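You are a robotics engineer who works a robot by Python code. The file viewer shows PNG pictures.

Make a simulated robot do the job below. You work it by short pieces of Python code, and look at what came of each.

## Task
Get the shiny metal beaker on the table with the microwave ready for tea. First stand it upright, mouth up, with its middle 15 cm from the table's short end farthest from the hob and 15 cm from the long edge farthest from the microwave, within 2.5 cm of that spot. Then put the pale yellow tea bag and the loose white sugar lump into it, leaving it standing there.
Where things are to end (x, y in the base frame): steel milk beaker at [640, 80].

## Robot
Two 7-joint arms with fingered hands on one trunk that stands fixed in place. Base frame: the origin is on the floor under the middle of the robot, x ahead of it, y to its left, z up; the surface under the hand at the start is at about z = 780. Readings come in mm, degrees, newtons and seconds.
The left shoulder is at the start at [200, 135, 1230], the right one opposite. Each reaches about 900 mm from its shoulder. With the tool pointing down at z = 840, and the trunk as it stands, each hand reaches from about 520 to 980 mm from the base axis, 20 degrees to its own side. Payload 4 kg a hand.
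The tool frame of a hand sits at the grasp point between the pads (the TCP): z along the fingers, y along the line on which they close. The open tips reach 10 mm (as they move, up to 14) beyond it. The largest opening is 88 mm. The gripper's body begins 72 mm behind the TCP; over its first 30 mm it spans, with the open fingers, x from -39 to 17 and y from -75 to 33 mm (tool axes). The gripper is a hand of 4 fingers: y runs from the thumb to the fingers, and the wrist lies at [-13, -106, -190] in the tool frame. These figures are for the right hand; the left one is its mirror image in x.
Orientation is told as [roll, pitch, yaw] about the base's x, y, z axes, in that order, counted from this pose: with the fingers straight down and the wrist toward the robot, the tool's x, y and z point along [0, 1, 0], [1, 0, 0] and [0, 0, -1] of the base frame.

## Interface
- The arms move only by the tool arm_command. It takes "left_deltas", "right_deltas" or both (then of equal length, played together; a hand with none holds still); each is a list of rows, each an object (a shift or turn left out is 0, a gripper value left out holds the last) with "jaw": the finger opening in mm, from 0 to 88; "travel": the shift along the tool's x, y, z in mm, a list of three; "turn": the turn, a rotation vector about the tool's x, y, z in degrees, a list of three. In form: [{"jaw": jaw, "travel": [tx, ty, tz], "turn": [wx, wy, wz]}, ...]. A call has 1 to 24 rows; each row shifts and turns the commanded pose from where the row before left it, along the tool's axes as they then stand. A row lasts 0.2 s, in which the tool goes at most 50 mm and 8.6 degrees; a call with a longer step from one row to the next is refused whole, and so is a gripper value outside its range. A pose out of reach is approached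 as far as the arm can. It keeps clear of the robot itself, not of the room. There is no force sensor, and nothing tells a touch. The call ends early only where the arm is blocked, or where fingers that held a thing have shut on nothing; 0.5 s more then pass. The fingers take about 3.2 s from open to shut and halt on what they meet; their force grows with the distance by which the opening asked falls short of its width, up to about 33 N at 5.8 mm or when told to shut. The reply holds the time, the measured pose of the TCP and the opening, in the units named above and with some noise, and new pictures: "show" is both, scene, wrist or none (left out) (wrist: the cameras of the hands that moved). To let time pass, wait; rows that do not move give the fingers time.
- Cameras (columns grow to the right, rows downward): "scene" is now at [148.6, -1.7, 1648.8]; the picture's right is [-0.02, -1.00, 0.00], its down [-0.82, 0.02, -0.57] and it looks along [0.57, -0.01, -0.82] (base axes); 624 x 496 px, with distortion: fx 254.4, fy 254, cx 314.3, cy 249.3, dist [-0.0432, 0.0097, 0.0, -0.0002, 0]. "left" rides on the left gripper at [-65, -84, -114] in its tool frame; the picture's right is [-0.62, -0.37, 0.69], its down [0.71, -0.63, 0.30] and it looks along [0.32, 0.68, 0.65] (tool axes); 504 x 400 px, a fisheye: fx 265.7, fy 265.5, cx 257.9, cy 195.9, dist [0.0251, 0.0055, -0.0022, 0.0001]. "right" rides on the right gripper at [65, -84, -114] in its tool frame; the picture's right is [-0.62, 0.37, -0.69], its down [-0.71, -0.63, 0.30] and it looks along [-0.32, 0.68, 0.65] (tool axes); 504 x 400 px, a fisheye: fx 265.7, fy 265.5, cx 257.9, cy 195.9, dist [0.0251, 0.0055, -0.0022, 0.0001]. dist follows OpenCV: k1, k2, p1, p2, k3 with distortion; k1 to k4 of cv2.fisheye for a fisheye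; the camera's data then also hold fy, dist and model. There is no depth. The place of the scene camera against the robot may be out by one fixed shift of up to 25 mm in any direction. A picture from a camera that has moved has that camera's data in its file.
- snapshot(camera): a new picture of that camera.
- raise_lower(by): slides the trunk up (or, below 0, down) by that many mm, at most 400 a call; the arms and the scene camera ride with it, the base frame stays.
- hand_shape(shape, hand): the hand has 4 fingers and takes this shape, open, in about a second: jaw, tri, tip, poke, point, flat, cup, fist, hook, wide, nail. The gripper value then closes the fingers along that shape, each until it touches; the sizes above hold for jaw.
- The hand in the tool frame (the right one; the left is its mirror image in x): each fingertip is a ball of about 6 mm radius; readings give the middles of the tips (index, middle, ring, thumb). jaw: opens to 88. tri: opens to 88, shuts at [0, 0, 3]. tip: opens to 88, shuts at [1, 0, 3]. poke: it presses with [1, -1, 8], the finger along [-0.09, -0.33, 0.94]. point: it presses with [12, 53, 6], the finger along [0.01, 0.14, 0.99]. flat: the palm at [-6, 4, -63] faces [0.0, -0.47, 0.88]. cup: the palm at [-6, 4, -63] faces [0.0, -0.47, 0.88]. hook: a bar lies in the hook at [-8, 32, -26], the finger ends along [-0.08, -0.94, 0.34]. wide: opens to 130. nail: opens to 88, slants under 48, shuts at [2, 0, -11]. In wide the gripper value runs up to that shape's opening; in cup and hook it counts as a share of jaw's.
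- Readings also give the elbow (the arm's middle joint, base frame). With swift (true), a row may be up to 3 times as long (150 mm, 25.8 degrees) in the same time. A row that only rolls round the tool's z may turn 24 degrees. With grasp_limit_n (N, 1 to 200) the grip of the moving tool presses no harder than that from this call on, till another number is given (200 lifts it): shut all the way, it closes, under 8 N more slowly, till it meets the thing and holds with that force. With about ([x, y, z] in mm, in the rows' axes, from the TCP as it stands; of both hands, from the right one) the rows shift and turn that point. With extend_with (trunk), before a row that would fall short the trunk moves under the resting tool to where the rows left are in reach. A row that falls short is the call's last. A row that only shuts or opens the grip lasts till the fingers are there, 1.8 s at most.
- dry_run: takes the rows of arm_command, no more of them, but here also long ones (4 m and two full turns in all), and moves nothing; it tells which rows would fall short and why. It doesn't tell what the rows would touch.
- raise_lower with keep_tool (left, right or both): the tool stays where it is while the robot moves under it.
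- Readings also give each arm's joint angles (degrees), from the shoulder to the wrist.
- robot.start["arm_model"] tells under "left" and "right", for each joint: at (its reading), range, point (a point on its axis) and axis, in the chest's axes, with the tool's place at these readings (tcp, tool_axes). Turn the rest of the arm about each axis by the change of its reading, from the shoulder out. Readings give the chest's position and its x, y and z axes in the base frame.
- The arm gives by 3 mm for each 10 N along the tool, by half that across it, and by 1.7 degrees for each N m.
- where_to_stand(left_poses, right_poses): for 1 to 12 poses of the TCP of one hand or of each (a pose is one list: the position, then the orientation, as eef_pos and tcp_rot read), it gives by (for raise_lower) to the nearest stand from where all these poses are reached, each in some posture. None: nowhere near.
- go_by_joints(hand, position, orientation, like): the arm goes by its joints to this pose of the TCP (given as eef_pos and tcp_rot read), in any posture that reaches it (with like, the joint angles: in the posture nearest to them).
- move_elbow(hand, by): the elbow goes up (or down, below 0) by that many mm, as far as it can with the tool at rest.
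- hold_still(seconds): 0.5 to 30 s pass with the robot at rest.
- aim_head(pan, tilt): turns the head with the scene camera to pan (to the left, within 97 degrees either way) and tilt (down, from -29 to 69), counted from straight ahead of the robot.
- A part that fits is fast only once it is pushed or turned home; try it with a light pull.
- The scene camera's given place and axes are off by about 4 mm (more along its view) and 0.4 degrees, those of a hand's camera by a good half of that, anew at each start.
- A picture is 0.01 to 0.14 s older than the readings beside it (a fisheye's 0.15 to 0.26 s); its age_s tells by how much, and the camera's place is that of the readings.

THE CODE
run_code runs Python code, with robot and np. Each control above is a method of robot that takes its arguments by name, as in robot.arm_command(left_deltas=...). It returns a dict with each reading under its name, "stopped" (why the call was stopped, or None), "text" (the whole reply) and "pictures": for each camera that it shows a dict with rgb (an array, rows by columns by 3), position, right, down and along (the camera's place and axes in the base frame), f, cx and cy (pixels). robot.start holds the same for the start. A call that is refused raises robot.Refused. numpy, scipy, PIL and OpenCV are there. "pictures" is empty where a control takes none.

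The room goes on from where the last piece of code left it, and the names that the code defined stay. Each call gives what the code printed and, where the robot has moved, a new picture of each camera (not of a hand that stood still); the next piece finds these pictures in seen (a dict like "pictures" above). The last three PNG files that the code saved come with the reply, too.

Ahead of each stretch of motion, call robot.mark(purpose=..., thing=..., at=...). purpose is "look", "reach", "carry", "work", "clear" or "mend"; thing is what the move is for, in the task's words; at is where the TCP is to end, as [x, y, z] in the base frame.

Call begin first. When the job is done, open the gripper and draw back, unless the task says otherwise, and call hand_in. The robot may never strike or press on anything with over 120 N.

Request:
begin()

```text
The code runs in /workdir/runs/start0.
clock: 0.0
left_eef_pos: [524.1, 339.6, 1243.1]
left_tcp_rot: [0.0, 0.1, 0.0]
left_grip_width: 87.3
left_shape: jaw
left_fingertips: [[-5.2, 49.2, 1.9], [9.1, 49.6, 2.9], [23.8, 49.5, 0.1], [0.1, -49.9, 0.8]]
left_joint angles: [37.9, -1.8, -6.9, 127.7, 46.6, 35.4, -79.3]
left_elbow: [214.6, 150.7, 1591.7]
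right_eef_pos: [583.6, -44.5, 1251.5]
right_tcp_rot: [0.0, 0.2, 0.1]
right_grip_width: 87.5
right_shape: jaw
right_fingertips: [[4.9, 49.3, 2.0], [-9.0, 49.7, 2.9], [-23.2, 50.4, 0.3], [0.5, -49.6, 0.0]]
right_joint angles: [-9.6, -5.7, 5.8, 130.0, -24.4, 21.4, 35.6]
right_elbow: [199.2, -133.1, 1593.7]
trunk travel left (down, up): [-685.0, 85.0]
chest position: [202.0, 0.7, 1230.4]
chest axes: [[1.0, 0.0004, -0.0011], [-0.0004, 1.0, -0.0002], [0.0011, 0.0002, 1.0]]
head pan, tilt: [-1.3, 55.2]
at 0 s; pictures: scene, right, left
```

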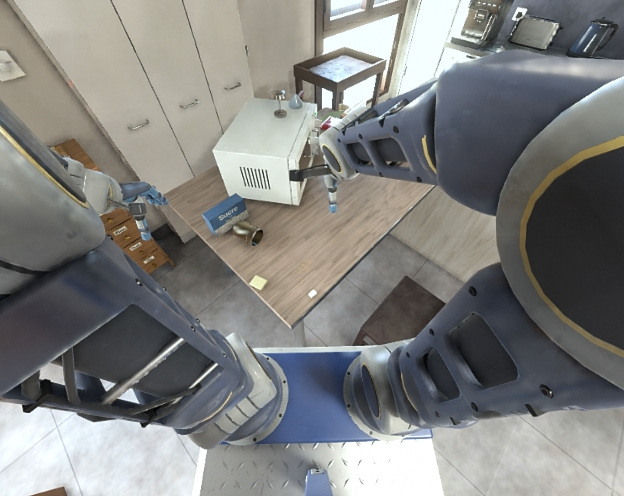

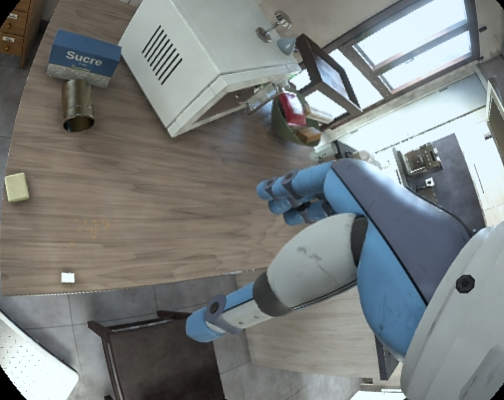

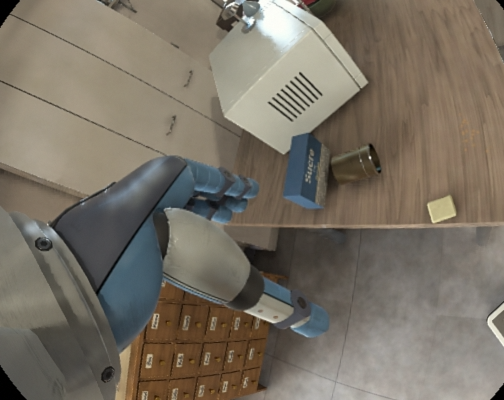

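```python
import cv2, json
from PIL import Image
print(robot.start.keys())
P=robot.start['pictures']
for k,v in P.items():
    print(k,{a:(b if a!='rgb' else b.shape) for a,b in v.items()})
print(robot.start['arm_model'])
def crop(p,box,s,name):
    im=Image.fromarray(p['rgb']).crop(box); im=im.resize((im.width*s,im.height*s),Image.BICUBIC); im.save(name)
crop(P['scene'],(150,160,400,340),5,'a.png')
crop(P['right'],(0,10,180,310),4,'b.png')
crop(P['left'],(260,100,504,260),5,'c.png')
```

```text
dict_keys(['stopped', 'text', 'clock', 'left_eef_pos', 'left_tcp_rot', 'left_grip_width', 'left_shape', 'left_fingertips', 'left_joint angles', 'left_elbow', 'right_eef_pos', 'right_tcp_rot', 'right_grip_width', 'right_shape', 'right_fingertips', 'right_joint angles', 'right_elbow', 'trunk travel left (down, up)', 'chest position', 'chest axes', 'head pan, tilt', 'pictures', 'arm_model'])
scene {'position': array([ 148.6,   -1.7, 1648.8]), 'right': array([-2.260e-02, -9.997e-01,  2.000e-04]), 'down': array([-0.8219,  0.0185, -0.5693]), 'along': array([ 0.5692, -0.013 , -0.8221]), 'f': 254.4, 'cx': 314.3, 'cy': 249.3, 'fy': 254.0, 'dist': array([-0.0432,  0.0097,  0.    , -0.0002,  0.    ]), 'model': 'radial', 'age_s': 0.031, 'rgb': (496, 624, 3)}
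right {'position': array([ 498.3,   21.1, 1364.5]), 'right': array([ 0.3695, -0.6205,  0.6917]), 'down': array([-0.6301, -0.7144, -0.3042]), 'along': array([ 0.6829, -0.3234, -0.655 ]), 'f': 265.7, 'cx': 257.9, 'cy': 195.9, 'fy': 265.5, 'dist': array([ 0.0251,  0.0055, -0.0022,  0.0001]), 'model': 'fisheye', 'age_s': 0.19, 'rgb': (400, 504, 3)}
left {'position': array([ 439.6,  275.1, 1356.6]), 'right': array([-0.3681, -0.621 , -0.692 ]), 'down': array([-0.631 ,  0.7135, -0.3045]), 'along': array([ 0.6828,  0.3246, -0.6545]), 'f': 265.7, 'cx': 257.9, 'cy': 195.9, 'fy': 265.5, 'dist': array([ 0.0251,  0.0055, -0.0022,  0.0001]), 'model': 'fisheye', 'age_s': 0.203, 'rgb': (400, 504, 3)}
{'left': {'at': [37.94, -1.8, -6.92, 127.68, 46.61, 35.42, -79.33], 'range': [[-124.0, 124.0], [-84.0, 118.0], [-147.0, 147.0], [2.0, 147.0], [-164.0, 164.0], [-115.0, 115.0], [-172.0, 172.0]], 'point': [[-1.2, 134.8, -149.5], [-1.3, 134.8, 0.5], [-4.1, 132.7, 108.6], [15.6, 153.9, 361.9], [89.8, 227.5, 332.0], [215.1, 351.4, 204.8], [257.3, 351.4, 148.9]], 'axis': [[-0.0011, -0.0002, 1.0], [-0.6148, 0.7887, -0.0005], [0.0259, 0.0195, -0.9995], [-0.7052, 0.709, -0.0044], [-0.5765, -0.5698, 0.5856], [-0.7843, 0.1851, -0.5921], [-0.6026, -0.0003, 0.798]], 'slides': [False, False, False, False, False, False, False], 'tcp': [321.2, 338.8, 15.1], 'tool_axes': [[-0.0003, 1.0, 0.0002], [1.0, 0.0003, 0.001], [0.001, 0.0002, -1.0]]}, 'right': {'at': [-9.59, -5.68, 5.83, 130.04, -24.41, 21.43, 35.62], 'range': [[-124.0, 124.0], [-84.0, 118.0], [-147.0, 147.0], [2.0, 147.0], [-164.0, 164.0], [-115.0, 115.0], [-172.0, 172.0]], 'point': [[-1.2, -135.2, -149.5], [-1.3, -135.2, 0.5], [-12.0, -137.0, 108.1], [-1.4, -131.4, 362.7], [100.2, -103.7, 335.6], [273.6, -57.2, 213.1], [315.7, -57.2, 157.2]], 'axis':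 [[0.0011, 0.0002, -1.0], [-0.1667, 0.986, 0.0], [-0.0987, -0.0167, 0.995], [-0.2655, 0.9641, -0.0102], [0.7977, 0.2137, -0.5639], [-0.4655, 0.8127, -0.3505], [0.6026, 0.0009, -0.7981]], 'slides': [False, False, False, False, False, False, False], 'tcp': [379.6, -44.5, 23.4], 'tool_axes': [[-0.0008, 1.0, 0.0005], [1.0, 0.0008, 0.0009], [0.0009, 0.0005, -1.0]]}}
at 0 s; pictures: a.png, b.png, c.png
```

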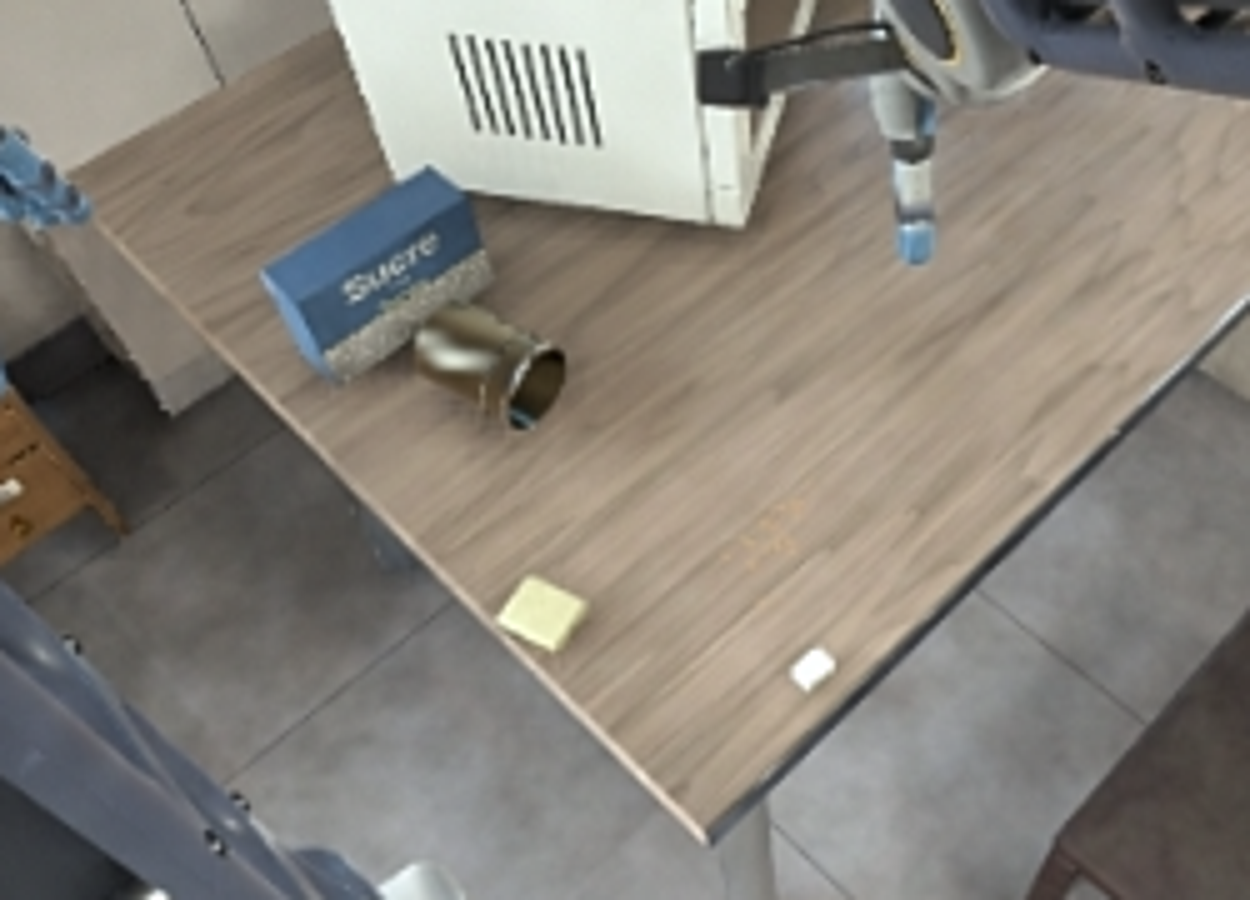

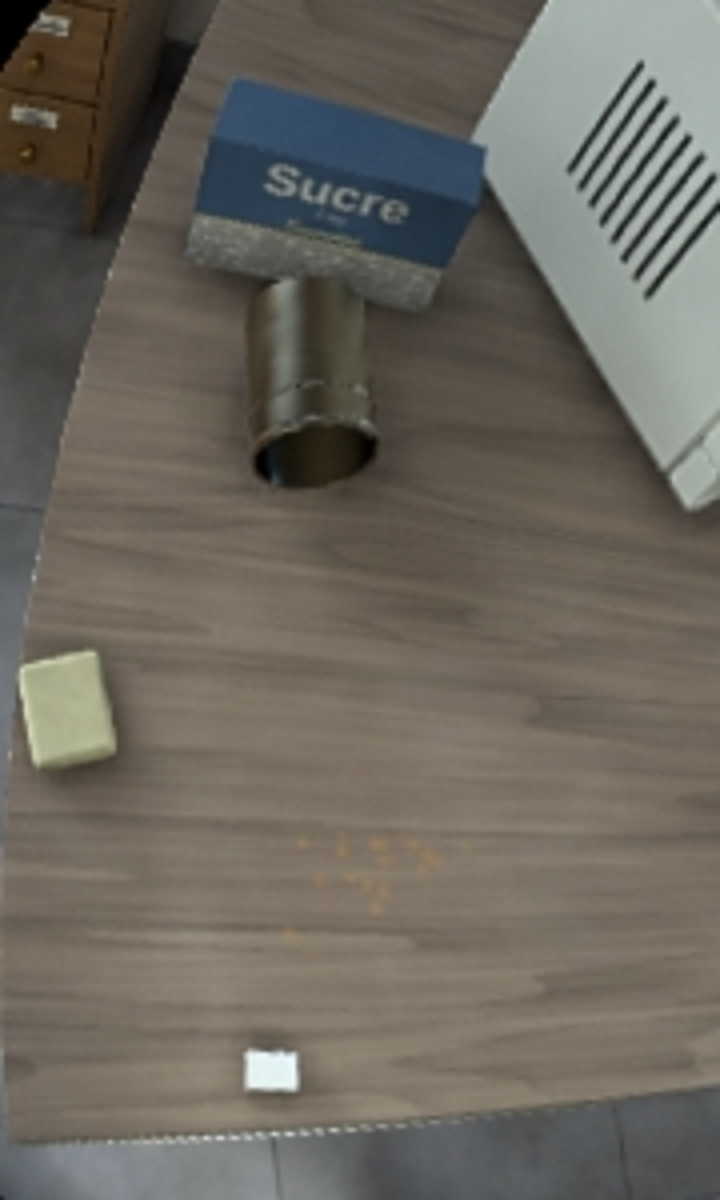

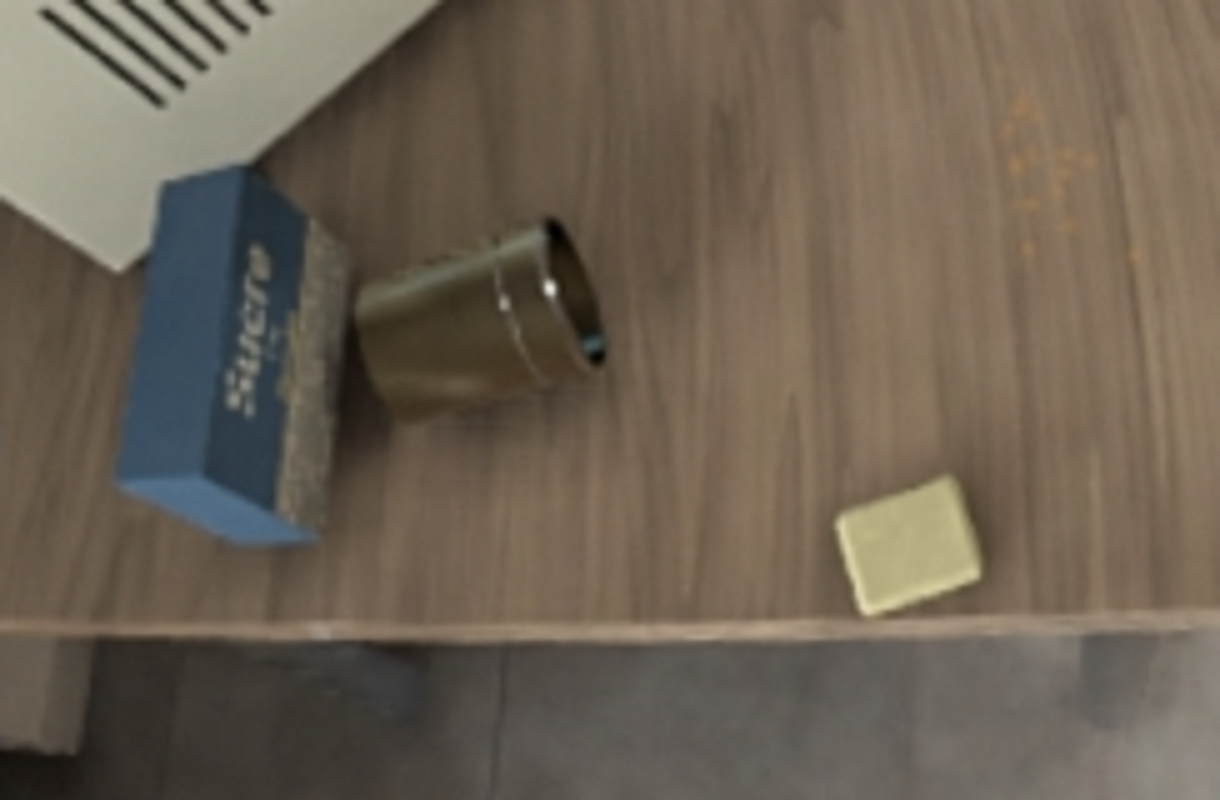

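```python
from scipy.spatial.transform import Rotation as Rot
from scipy.optimize import least_squares
def Kof(p): return np.array([[p['f'],0,p['cx']],[0,p.get('fy',p['f']),p['cy']],[0,0,1.]])
def Rof(p): return np.array([p['right'],p['down'],p['along']])
def ray(p,uv):
    a=np.array(uv,float).reshape(1,1,2)
    if p['model']=='fisheye': n=cv2.fisheye.undistortPoints(a,Kof(p),np.array(p['dist'],float)).ravel()
    else: n=cv2.undistortPoints(a,Kof(p),np.array(p['dist'],float)).ravel()
    d=Rof(p).T@np.array([n[0],n[1],1]); return d/np.linalg.norm(d)
def proj(p,X):
    X=np.atleast_2d(np.array(X,float)); c=(X-p['position'])@Rof(p).T
    if p['model']=='fisheye':
        r=np.hypot(c[:,0],c[:,1]); th=np.arctan2(r,c[:,2]); k=p['dist']
        td=th*(1+k[0]*th**2+k[1]*th**4+k[2]*th**6+k[3]*th**8); s=td/np.maximum(r,1e-9)
        return np.stack([p['f']*c[:,0]*s+p['cx'],p['fy']*c[:,1]*s+p['cy']],1)
    return cv2.projectPoints(c.reshape(-1,1,3),np.zeros(3),np.zeros(3),Kof(p),np.array(p['dist'],float))[0].reshape(-1,2)
def onz(p,uv,z):
    d=ray(p,uv); return p['position']+d*(z-p['position'][2])/d[2]
def tri(obs):
    A=np.zeros((3,3));b=np.zeros(3)
    for p,uv in obs:
        d=ray(p,uv);M=np.eye(3)-np.outer(d,d);A+=M;b+=M@p['position']
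    X=np.linalg.solve(A,b)
    return X,[np.round(proj(p,X)[0]-uv,1) for p,uv in obs]
def un(box,s,uv): return np.array([box[0]+(uv[0]+.5)/s-.5,box[1]+(uv[1]+.5)/s-.5])
S,Rr,L=P['scene'],P['right'],P['left']
us=lambda uv:un((150,160),5,uv); ur=lambda uv:un((0,10),4,uv); ul=lambda uv:un((260,100),5,uv)
pts={'tb1':((531,576),(20,665),(836,523)),'tb2':((587,602),(97,650),(950,477)),'tb3':((553,647),(115,748),(980,572)),'tb4':((497,620),(36,766),(866,613)),
'box_tl':((299,303),(213,139),(204,474)),'box_tr':((468,198),(478,207),(244,166)),'box_bl':((336,381),(186,260),(318,541)),'box_br':((494,277),(430,311),(349,252)),'box_tl2':((262,272),(236,78),(118,482))}
for k,(a,b,c) in pts.items():
    print(k,'hands',*tri([(Rr,ur(b)),(L,ul(c))]),' all',*tri([(S,us(a)),(Rr,ur(b)),(L,ul(c))]))
print('corner',tri([(S,us((707,836))),(Rr,ur((10,1140)))]))
print('sugar',tri([(S,us((813,668))),(Rr,ur((272,1070)))]))
def ortho(p,z,x0,x1,y0,y1,s=2):
    xs=np.arange(x1,x0,-1/s); ys=np.arange(y1,y0,-1/s)
    Y,X=np.meshgrid(ys,xs); W=np.stack([X.ravel(),Y.ravel(),np.full(X.size,z)],1)
    uv=proj(p,W).astype(np.float32).reshape(X.shape+(2,))
    im=cv2.remap(p['rgb'],uv[...,0],uv[...,1],cv2.INTER_CUBIC).copy()
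    for x in range(int(np.ceil(x0/50))*50,int(x1),50):
        r=int((x1-x)*s); im[r,::4]=(255,0,0); cv2.putText(im,str(x),(2,r-2),0,.4,(255,255,0))
    for y in range(int(np.ceil(y0/50))*50,int(y1),50):
        c=int((y1-y)*s); 
        if c<im.shape[1]: im[::4,c]=(255,0,0); cv2.putText(im,str(y),(c+2,12),0,.4,(255,255,0))
    return im
for n,p in zip('abc',(S,Rr,L)): Image.fromarray(ortho(p,780,401,951,-99,451,1.6)).save(n+'.png')
```

```text
tb1 hands [597.58985049 225.56070881 841.42304822] [array([ 3.7, -7.3]), array([6.9, 3.4])]  all [600.78051427 217.75612943 835.54043321] [array([-4.6,  0.7]), array([ 7.5, -4.1]), array([9. , 0.2])]
tb2 hands [599.64333043 191.10205081 859.32444895] [array([-4.6,  5.7]), array([-5.6, -4.3])]  all [604.4627579  183.54766158 818.45178322] [array([-5.6, -3.3]), array([ 0.7, 14.8]), array([-2.4, -1.9])]
tb3 hands [602.27690474 189.02885501 712.35464983] [array([-4. ,  5.1]), array([-4.9, -4. ])]  all [598.44241995 193.16289457 728.74860496] [array([ 2.6, -0.2]), array([-6.8,  2.7]), array([-5.5, -3.5])]
tb4 hands [597.01837878 230.07489816 696.00193769] [array([ 3.7, -8.8]), array([8.2, 3.5])]  all [589.13389792 227.59321733 766.52621075] [array([2.9, 3.3]), array([ -0.9, -16.5]), array([ 7.8, -1.8])]
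box_tl hands [830.55408017 412.62765429 876.96814835] [array([ 0.5, -0.7]), array([0.7, 0.4])]  all [829.69894281 408.83987072 880.20882369] [array([-1.1,  0.6]), array([ 1.3, -0.6]), array([ 1.2, -0.9])]
box_tr hands [954.80870486 294.02450037 872.62624897] [array([ 0.4, -0.5]), array([0.6, 0.3])]  all [957.40430431 292.34746438 870.68460649] [array([-1. ,  0.2]), array([1.3, 0.1]), array([ 0.9, -0.3])]
box_bl hands [833.13716614 416.47139119 763.10505646] [array([ 0.5, -0.7]), array([0.7, 0.4])]  all [830.49997334 411.37054249 772.40046293] [array([-0.7,  1.2]), array([ 1.1, -1.3]), array([ 0.7, -1.2])]
box_br hands [959.09003729 293.36377966 760.90985927] [array([ 0.2, -0.3]), array([0.4, 0.2])]  all [960.24992783 291.57396967 762.46436396] [array([-0.7,  0.8]), array([ 1.1, -0.4]), array([ 0.3, -0.7])]
box_tl2 hands [868.42750808 451.10817154 877.66444873] [array([ 0.3, -0.4]), array([0.4, 0.2])]  all [867.36928866 447.72843241 879.5401641 ] [array([-1.1,  0.2]), array([0.7, 0. ]), array([ 1. , -0.7])]
corner (array([429.48397016,  75.9235266 , 773.08738124]), [array([-1. , -0.1]), array([1.2, 1.2])])
sugar (array([ 5.47539231e+02, -2.54446970e-01,  7.88370285e+02]), [array([-0.8,  0.1]), array([1.2, 0.9])])
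at 0 s; pictures: a.png, b.png, c.png
```

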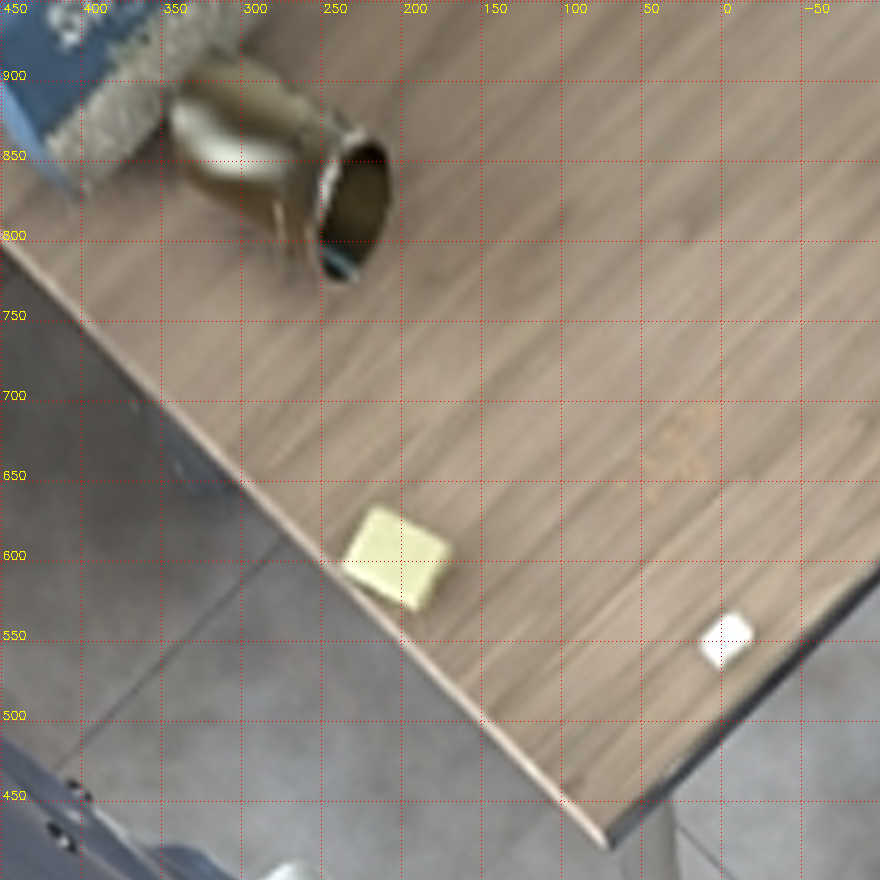

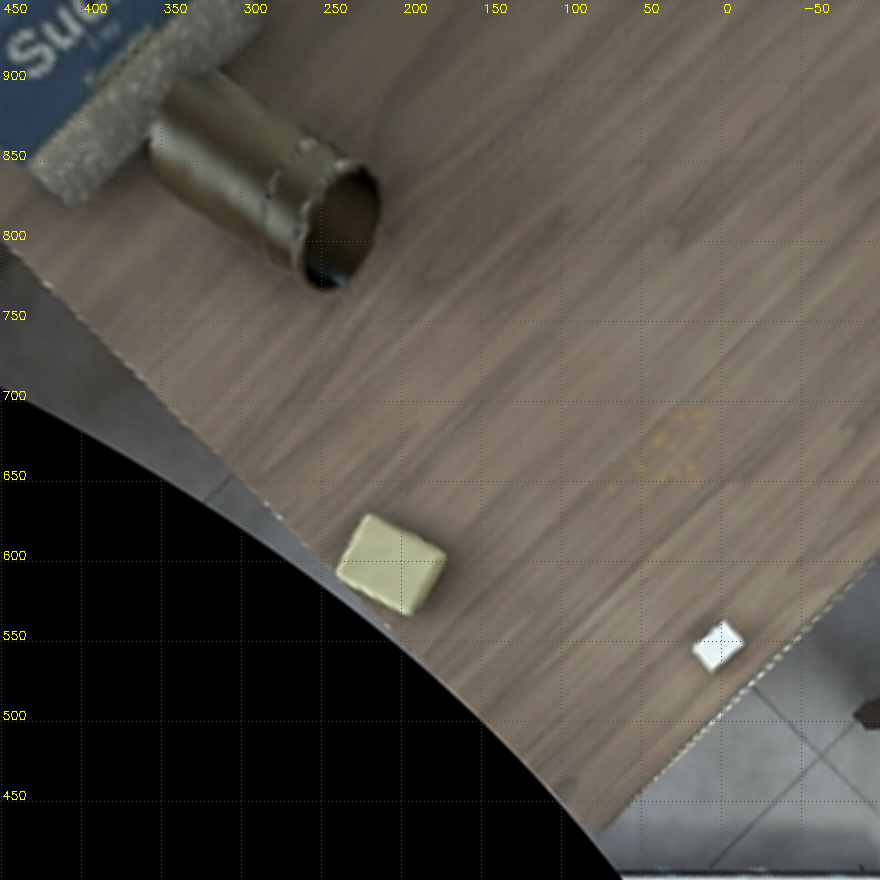

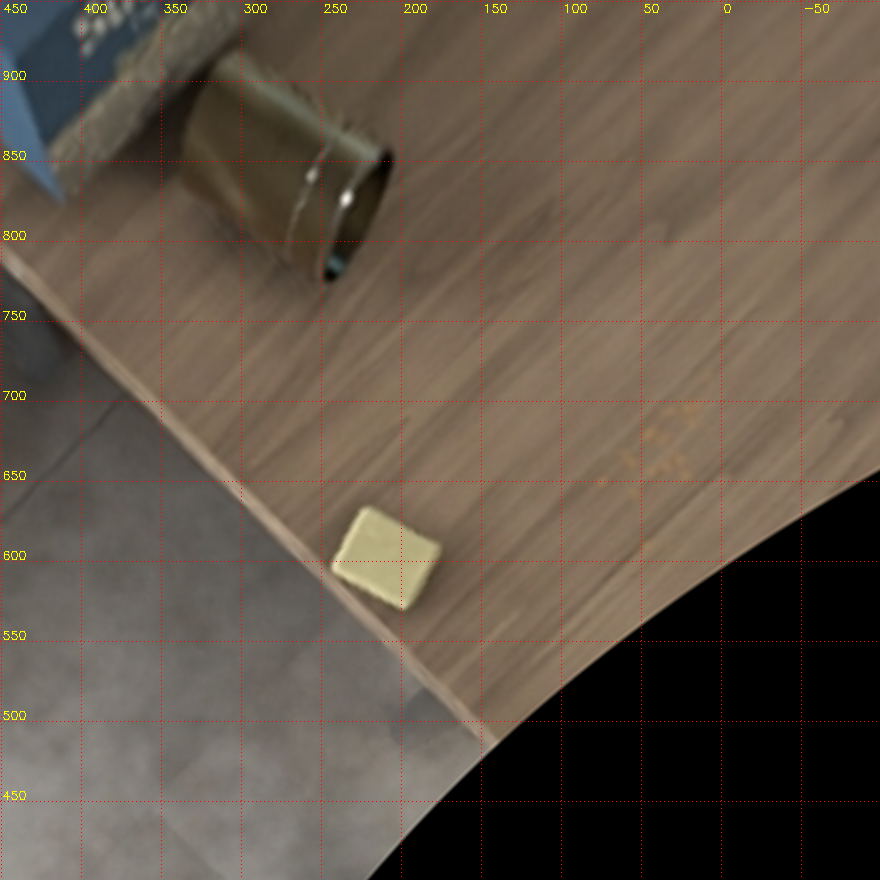

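```python
def snap(c,n=6):
    ps=[robot.snapshot(camera=c)['pictures'][c] for i in range(n)]
    p=dict(ps[0])
    for k in('position','right','down','along'): p[k]=np.mean([q[k] for q in ps],0)
    p['rgb']=np.mean([q['rgb'] for q in ps],0).round().astype(np.uint8)
    return p
S0,R0,L0=snap('scene'),snap('right'),snap('left')
for p in (S0,R0,L0): print(p['position'],p['along'])
def crop(p,box,s,name=None,curves=(),g=1.0):
    a=p['rgb']
    if g!=1: a=(255*(a/255.)**g).astype(np.uint8)
    im=Image.fromarray(a).crop(box); im=np.array(im.resize((im.width*s,im.height*s),Image.BICUBIC))
    for c in curves:
        uv=(proj(p,c)-np.array(box[:2])+.5)*s-.5
        for q in uv: cv2.circle(im,(int(round(q[0])),int(round(q[1]))),1,(255,0,0),-1)
    if name: Image.fromarray(im).save(name)
    return im
bS,bR,bL=(220,205,280,260),(45,70,110,140),(320,130,395,195)
crop(S0,bS,14,'a.png',g=.8);crop(R0,bR,12,'b.png',g=.7);crop(L0,bL,12,'c.png',g=.7)
```

```text
[ 148.6   -1.7 1648.8] [ 0.5692 -0.013  -0.8221]
[ 498.3   21.1 1364.5] [ 0.6829 -0.3234 -0.655 ]
[ 439.6  275.1 1356.6] [ 0.6828  0.3246 -0.6545]
at 0 s; pictures: a.png, b.png, c.png
```

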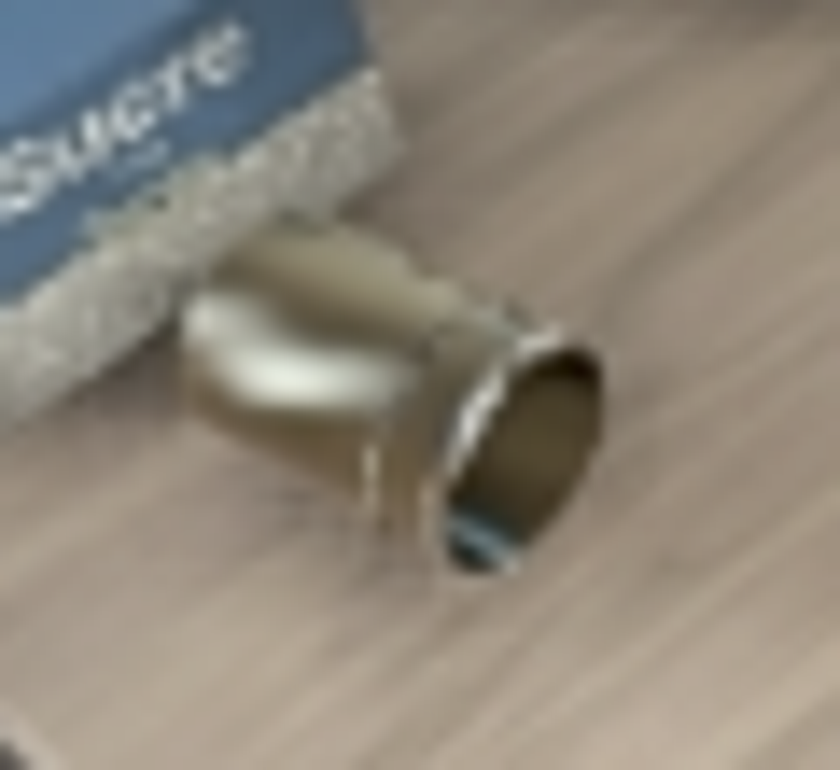

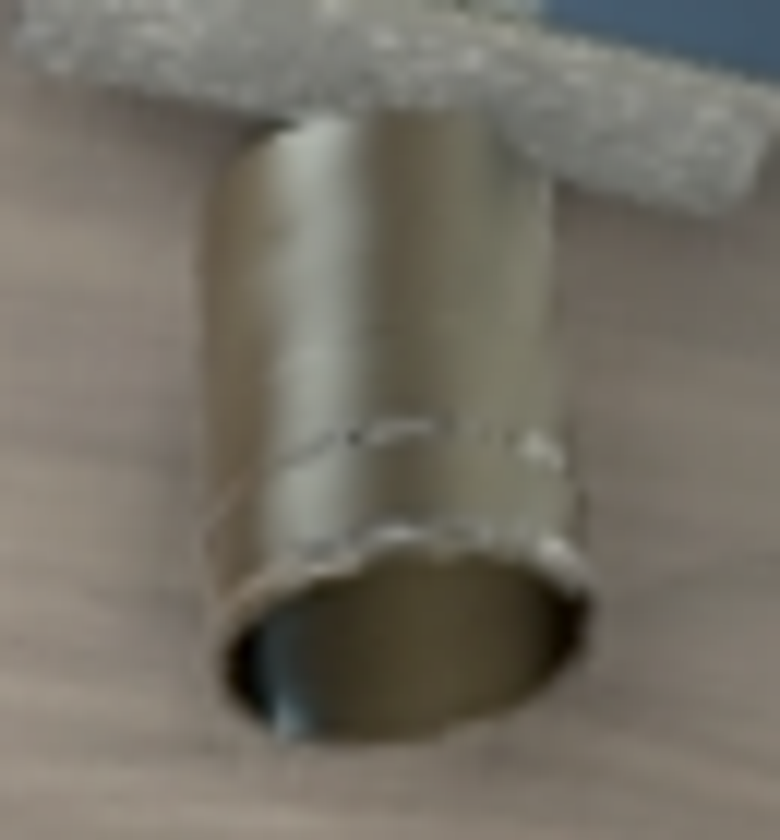

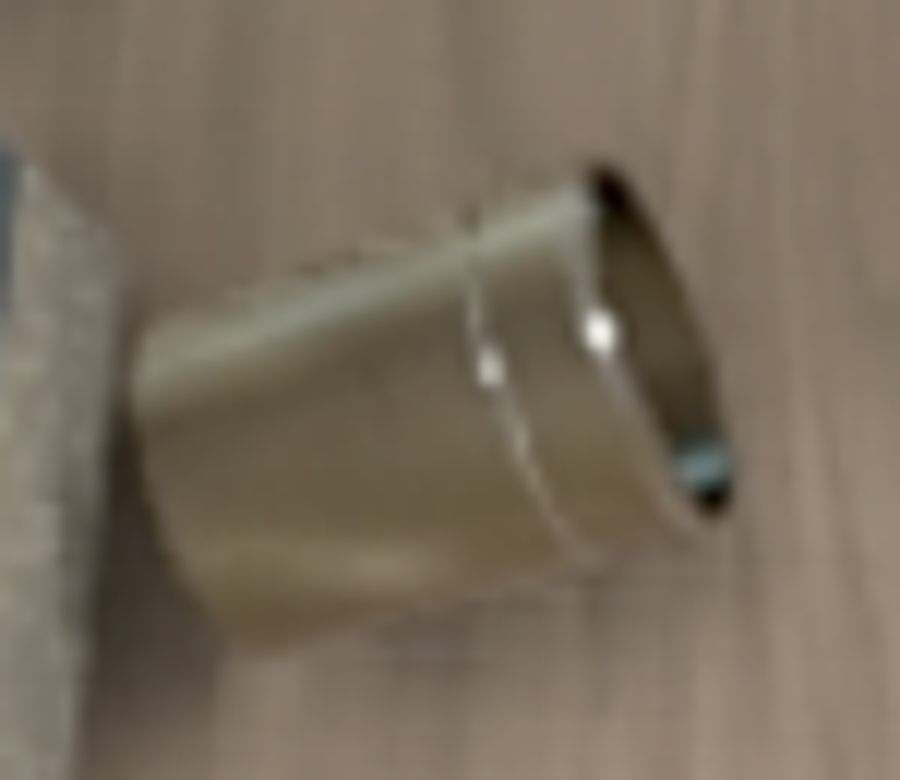

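```python
def circ(c,a,r,n=200):
    a=np.array(a,float);a/=np.linalg.norm(a);u=np.cross(a,[0,0,1.]) if abs(a[2])<.9 else np.cross(a,[1.,0,0]);u/=np.linalg.norm(u);v=np.cross(a,u);t=np.linspace(0,2*np.pi,n,endpoint=False)
    return np.array(c)+r*(np.outer(np.cos(t),u)+np.outer(np.sin(t),v))
mouth={'S':[(570,348),(602,390),(585,470),(535,550),(475,574),(445,530),(465,465),(510,390)],'R':[(222,665),(265,610),(350,570),(450,552),(540,570),(590,615),(545,675),(450,728),(350,744),(260,722)],'L':[(600,168),(650,220),(705,330),(733,460),(715,518),(670,470),(625,360),(595,250)]}
base={'S':[(185,395),(185,320),(225,255),(290,218)],'R':[(198,235),(235,160),(320,117),(420,105),(500,125),(550,185)],'L':[(150,325),(133,400),(160,520),(215,625),(255,655)]}
cams={'S':(S0,bS,14),'R':(R0,bR,12),'L':(L0,bL,12)}
def model(x):
    a=np.array([np.cos(x[3])*np.cos(x[4]),np.sin(x[3])*np.cos(x[4]),np.sin(x[4])])
    return a,circ(x[:3],a,x[5],720),circ(x[:3]-a*x[7],a,x[6],720)
def res(x):
    a,m,b=model(x);r=[]
    for i,(k,(p,bx,s)) in enumerate(cams.items()):
        off=x[8+2*i:10+2*i]
        for c,obs in((m,mouth[k]),(b,base[k])):
            uv=proj(p,c)+off
            for o in obs: r.append(np.min(np.linalg.norm(uv-un(bx,s,o),axis=1)))
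        r+=list(off*(0.1 if k=='S' else .4))
    return r
f=least_squares(res,[797,237,815,np.radians(-125),0,35,34,100,0,0,0,0,0,0],diff_step=1e-3,x_scale=[1,1,1,.02,.02,1,1,1]+[.5]*6)
print(f.x.round(2),np.degrees(f.x[3:5]),f.cost)
a,m,b=model(f.x);print(a,f.x[:3]-a*f.x[7]/2,f.x[:3]-a*f.x[7])
ims=[crop(p,bx,8,None,[m[::12],b[::12]],.7) for p,bx,s in cams.values()]
def hcat(ims,name):
    H=max(i.shape[0] for i in ims);Image.fromarray(np.hstack([np.pad(i,((0,H-i.shape[0]),(0,4),(0,0))) for i in ims])).save(name)
hcat(ims,'a.png')
# table height by grain / stain correlation
for z in range(764,792,3):
    A=[]
    for p in (R0,L0):
        X,Y=np.meshgrid(np.arange(630,800,1.),np.arange(0,160,1.));uv=proj(p,np.stack([X.ravel(),Y.ravel(),np.full(X.size,z)],1)).astype(np.float32).reshape(X.shape+(2,))
        g=cv2.remap(p['rgb'][...,0].astype(np.float32),uv[...,0],uv[...,1],cv2.INTER_CUBIC);g-=cv2.GaussianBlur(g,(0,0),8);A.append(g)
    r=cv2.matchTemplate(A[0],A[1][15:-15,15:-15],cv2.TM_CCOEFF_NORMED);print(z,r.max().round(2),np.array(np.unravel_index(r.argmax(),r.shape))[::-1]-15)
for b_,c_ in(((97,650),(836,523)),((115,748),(950,477)),((36,766),(980,572)),((20,665),(866,613))): print(tri([(Rr,ur(b_)),(L,ul(c_))]))
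hcat([crop(S0,(243,268,275,298),14),crop(R0,(0,168,38,206),12),crop(L0,(422,190,462,230),12)],'b.png')
hcat([crop(S0,(303,283,323,303),20),crop(R0,(56,266,80,290),20)],'c.png')
```

```text
[ 7.9543e+02  2.2837e+02  8.0542e+02 -2.1500e+00 -2.0000e-02  3.6210e+01
  3.7170e+01  1.0211e+02  1.6200e+00 -2.4000e-01 -5.5000e-01  7.3000e-01
 -7.2000e-01 -8.0000e-02] [-122.93430526   -1.35240643] 1.6333123260901028
[-0.54352562 -0.8390607  -0.02360175] [823.17559673 271.20682003 806.6223265 ] [850.92541123 314.04524004 807.82731896]
764 0.96 [-6  1]
767 0.95 [-6  0]
770 0.96 [-5 -2]
773 0.96 [-5 -3]
776 0.96 [-5 -4]
779 0.96 [-4 -6]
782 0.96 [-4 -7]
785 0.96 [-4 -8]
788 0.96 [ -3 -10]
791 0.96 [ -3 -11]
(array([634.09481087, 223.96992014, 772.87011911]), [array([ 0.3, -0.6]), array([0.5, 0.3])])
(array([607.92526451, 175.42764793, 776.69263794]), [array([ 0.6, -1. ]), array([0.9, 0.5])])
(array([569.44081009, 196.23778628, 778.80351311]), [array([ 0.6, -1. ]), array([1. , 0.6])])
(array([594.41712904, 242.71290563, 779.53596617]), [array([ 0.3, -0.4]), array([0.4, 0.2])])
at 0 s; pictures: a.png, b.png, c.png
```

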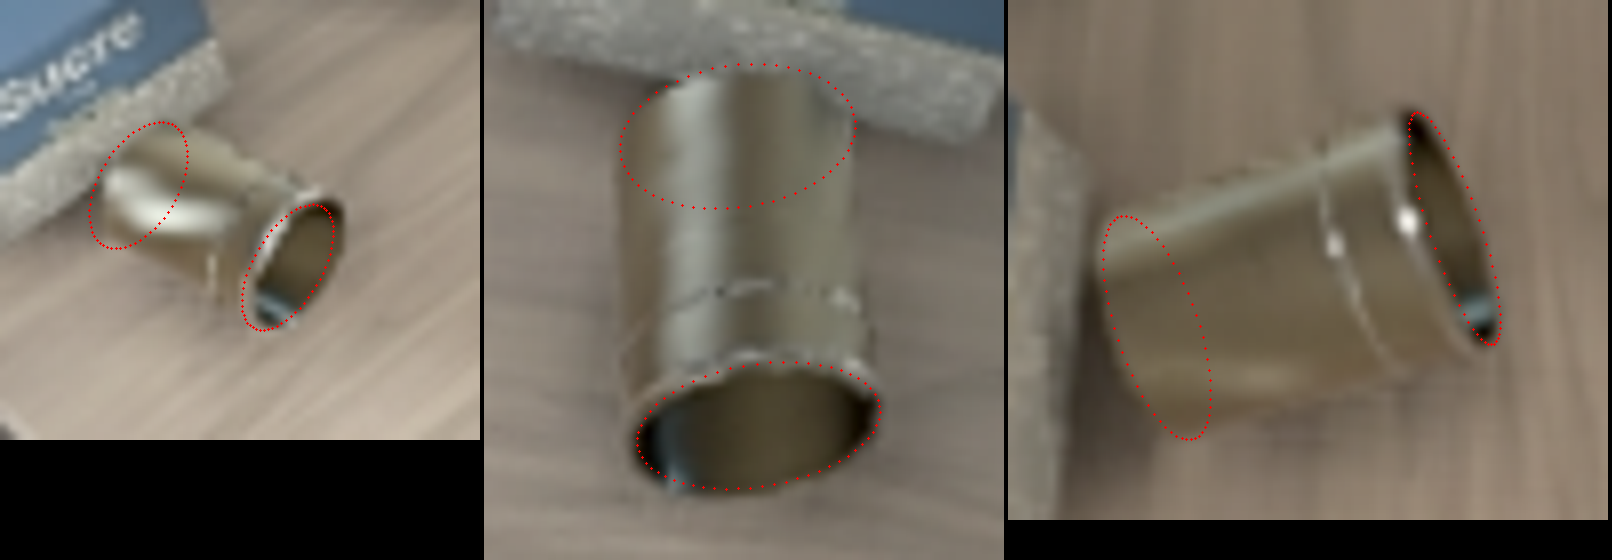

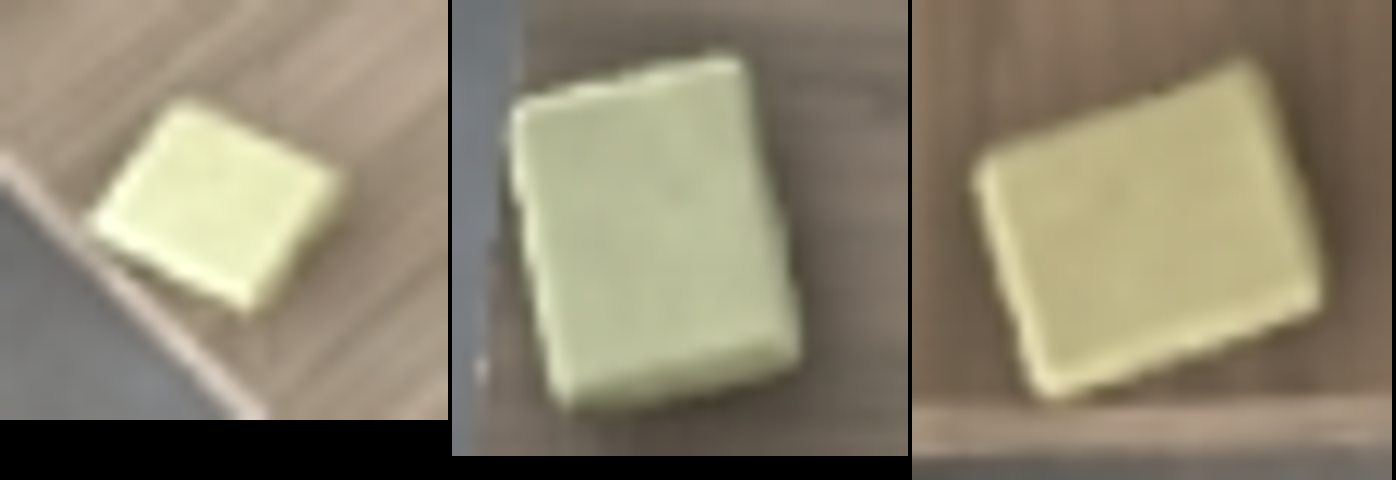

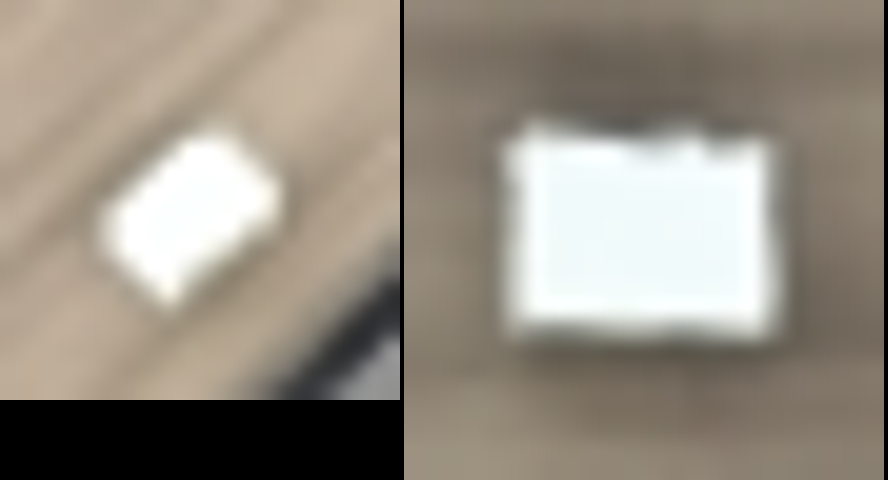

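```python
R0m=np.array([[0,1,0],[1,0,0],[0,0,-1.]]).T
def rpy2R(r): return Rot.from_euler('xyz',r,degrees=True).as_matrix()@R0m
def R2rpy(R): return Rot.from_matrix(R@R0m.T).as_euler('xyz',degrees=True)
st=dict(robot.start)
def pose(h): return np.array(st[h+'_eef_pos'],float),rpy2R(st[h+'_tcp_rot'])
def yz(y,z):
    y=np.array(y,float);z=np.array(z,float);z/=np.linalg.norm(z);y=y-z*(y@z);y/=np.linalg.norm(y);return np.array([np.cross(y,z),y,z]).T
def rows_of(p0,Ra,poses,jaws=None):
    rows=[]
    for i,(p,R) in enumerate(poses):
        r={'travel':[float(v) for v in (Ra.T@(np.array(p)-p0))],'turn':[float(v) for v in Rot.from_matrix(Ra.T@R).as_rotvec(degrees=True)]}
        if jaws is not None and jaws[i] is not None: r['jaw']=float(jaws[i])
        rows.append(r);p0=np.array(p,float);Ra=R
    return rows
Z=np.array([0,0,1.])
def hd(d): return np.array([np.cos(np.radians(d)),np.sin(np.radians(d)),0])
def Rpick(ah,t): return yz(hd(ah+90),-np.cos(np.radians(t))*Z-np.sin(np.radians(t))*hd(ah))
def Rplace(h,t): return yz(hd(h+90),np.cos(np.radians(t))*hd(h)-np.sin(np.radians(t))*Z)
AM=robot.start['arm_model']
def fk(h,q,chest=None):
    m=AM[h];R=np.eye(3);t=np.zeros(3);pts=[]
    for i in range(7):
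        pt=np.array(m['point'][i]);pts.append(R@pt+t)
        Ri=Rot.from_rotvec(np.array(m['axis'][i])*np.radians(q[i]-m['at'][i])).as_matrix()
        t=t+R@(pt-Ri@pt);R=R@Ri
    c=np.array(st['chest position'] if chest is None else chest)
    return R@np.array(m['tcp'])+t+c,R@np.array(m['tool_axes']).T,np.array(pts)+c
def ik(h,p,R,q0,chest=None):
    lo,hi=np.array(AM[h]['range']).T
    def r(q):
        a,b,_=fk(h,q,chest);return np.r_[a-p,Rot.from_matrix(b.T@R).as_rotvec()*300,(q-q0)*.02]
    s=least_squares(r,np.clip(q0,lo+1,hi-1),bounds=(lo,hi));return s.x,np.linalg.norm(s.fun[:6])
def lin(A,B,n):
    w=Rot.from_matrix(A[1].T@B[1]).as_rotvec()
    return [(A[0]+(B[0]-A[0])*s,A[1]@Rot.from_rotvec(w*s).as_matrix()) for s in np.arange(1,n+1)/n]
np.set_printoptions(suppress=True,precision=1,linewidth=160)
C=np.array([823,271,808.])
for t in (30,40):
  for hh in (-120,-90,-60):
    W=[pose('left'),(C+[0,0,120],Rpick(-123,t)),(C,Rpick(-123,t)),(C+[-20,-20,100],Rpick(-123,t)),(np.array([640,80,900.]),Rplace(hh,t)),(np.array([640,80,820.]),Rplace(hh,t))]
    q=np.array(st['left_joint angles']);print('t',t,'h',hh)
    for i in range(5):
        for p,R in lin(W[i],W[i+1],5): q,e=ik('left',p,R,q)
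        if i in(1,4): print('  ',q,round(e,1),fk('left',q)[2][[3,5]].ravel())
    print(robot.dry_run(left_deltas=rows_of(*W[0],W[1:]))['text'])
```

```text
t 30 h -120
   [  -7.7   84.9  -32.5   81.9  149.8   39.1 -172. ] 0.0 [ 561.8  106.5 1232.5  688.4  258.3  978.7]
   [  8.7  88.4 -13.   82.2  90.   79.3 -99.1] 0.0 [ 556.6  198.3 1205.2  633.6  280.8  903.9]
every row is in reach
left fingertips at the last pose, as now bent (base frame): [[679.0, 51.0, 825.0], [683.0, 56.0, 812.0], [688.0, 64.0, 802.0], [595.0, 104.0, 821.0]]
t 30 h -90
   [  -7.7   84.9  -32.5   81.9  149.8   39.1 -172. ] 0.0 [ 561.8  106.5 1232.5  688.4  258.3  978.7]
   [  16.6   85.1   -2.4  103.3  116.5   72.2 -116.1] 0.0 [ 547.4  240.7 1225.2  534.1  250.7  903.9]
every row is in reach
left fingertips at the last pose, as now bent (base frame): [[688.0, 75.0, 825.0], [689.0, 81.0, 812.0], [689.0, 91.0, 802.0], [589.0, 79.0, 821.0]]
t 30 h -60
   [  -7.7   84.9  -32.5   81.9  149.8   39.1 -172. ] 0.0 [ 561.8  106.5 1232.5  688.4  258.3  978.7]
   [  14.4   87.6    4.6  116.7  152.    85.2 -125.8] 0.0 [ 551.7  222.5 1209.4  462.9  174.9  903.9]
every row is in reach
left fingertips at the last pose, as now bent (base frame): [[684.0, 100.0, 825.0], [681.0, 106.0, 812.0], [677.0, 114.0, 802.0], [596.0, 54.0, 821.0]]
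t 40 h -120
   [ -19.9   93.8  -47.4   84.2  164.    43.8 -168.6] 6.9 [ 546.6   39.1 1182.7  677.1  238.   966.2]
   [  -4.4   87.4  -27.1   89.7  104.8   84.3 -105.7] 0.0 [ 562.5  124.7 1214.5  625.   265.9  932.3]
every row is in reach
left fingertips at the last pose, as now bent (base frame): [[679.0, 51.0, 824.0], [684.0, 58.0, 813.0], [690.0, 67.0, 804.0], [595.0, 104.0, 821.0]]
t 40 h -90
   [ -19.9   93.8  -47.4   84.2  164.    43.8 -168.6] 6.9 [ 546.6   39.1 1182.7  677.1  238.   966.2]
   [  -1.5   83.4  -17.6  108.6  130.8   79.7 -113.3] 0.0 [ 562.9  137.4 1237.9  534.1  233.5  932.3]
every row is in reach
left fingertips at the last pose, as now bent (base frame): [[688.0, 75.0, 824.0], [689.0, 83.0, 813.0], [689.0, 94.0, 804.0], [589.0, 79.0, 821.0]]
t 40 h -60
   [ -19.9   93.8  -47.4   84.2  164.    43.8 -168.6] 6.9 [ 546.6   39.1 1182.7  677.1  238.   966.2]
   [  -0.1   82.8   -4.3  120.3  164.    82.4 -119.2] 0.0 [ 562.9  137.8 1239.9  471.5  160.   932.3]
every row is in reach
left fingertips at the last pose, as now bent (base frame): [[684.0, 100.0, 824.0], [681.0, 108.0, 813.0], [675.0, 117.0, 804.0], [596.0, 54.0, 821.0]]
at 0 s; pictures: scene
```

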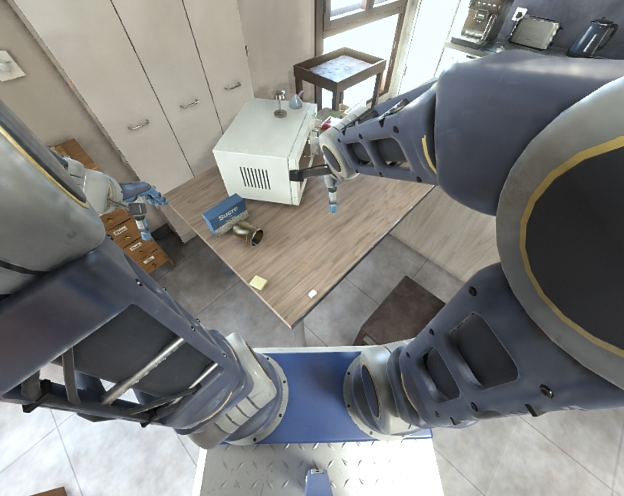

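```python
def path(W,vmax=42,wmax=7.5,blend=0.25,ease=True):
    # dense polyline through waypoints, corners rounded, eased in and out
    D=[W[0]]
    for A,B in zip(W[:-1],W[1:]):
        n=max(np.linalg.norm(B[0]-A[0])/vmax,np.degrees(Rot.from_matrix(A[1].T@B[1]).magnitude())/wmax)
        D+=lin(A,B,max(2,int(np.ceil(n*20))))
    Pp=np.array([d[0] for d in D]);Q=Rot.from_matrix([d[1] for d in D]).as_quat()
    for i in range(1,len(Q)):
        if Q[i]@Q[i-1]<0:Q[i]*=-1
    k=int(blend*80)
    if len(W)>2 and k>0:
        k=min(k,len(D)//2-1)
        sm=lambda A:np.stack([np.convolve(np.pad(A[:,j],k,mode='reflect',reflect_type='odd'),np.ones(2*k+1)/(2*k+1),'valid') for j in range(A.shape[1])],1)
        Pp,Q=sm(Pp),sm(Q)
    T=(len(D)-1)/20
    n=int(np.ceil(T+(1 if ease else 0)));w=np.ones(n)
    if ease and n>2:w[0]=w[-1]=.5
    idx=np.round(np.cumsum(w)/w.sum()*(len(D)-1)).astype(int)
    return [(Pp[i],Rot.from_quat(Q[i]).as_matrix()) for i in idx]
def upd(r):
    st.update({k:v for k,v in r.items() if k!='pictures'});return r
def rep(h): print(h,st['clock'],st[h+'_eef_pos'],st[h+'_tcp_rot'],st[h+'_grip_width'],st[h+'_joint angles'],st[h+'_elbow'],st['chest position'],st['stopped'])
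def go(h,W,jaw=None,dry=False,**kw):
    A=pose(h);ps=path([A]+[(np.array(p,float),R) for p,R in W],**kw)
    rows=rows_of(*A,ps,[jaw]*len(ps))
    if dry: print(len(rows),robot.dry_run(**{h+'_deltas':rows[:24]})['text']);return ps
    for i in range(0,len(rows),24):
        r=upd(robot.arm_command(**{h+'_deltas':rows[i:i+24]}))
        if r['stopped']: print(r['text']);break
    rep(h);return r
TT=22
Rp=Rpick(-123,TT);H=C-105*Rp[:,2]
robot.mark(purpose='reach',thing='shiny metal beaker',at=[float(v) for v in C])
r=go('left',[(H,Rp)]);print(H,R2rpy(Rp))
L1=snap('left');S1=snap('scene');R1=snap('right')
crop(L1,(0,0,504,400),3,'a.png',[m[::12],b[::12]],.75)
```

```text
left 3.5 [799.6, 237.8, 908.9] [21.8, -0.1, -32.6] 87.9 [-11.9, 68.5, -35.2, 96.2, 131.9, 40.6, -156.0] [542.9, 85.5, 1336.2] [202.5, 0.4, 1230.2] None
[801.6 238.  905.4] [ 22.   0. -33.]
at 4 s; pictures: scene, left, a.png
```

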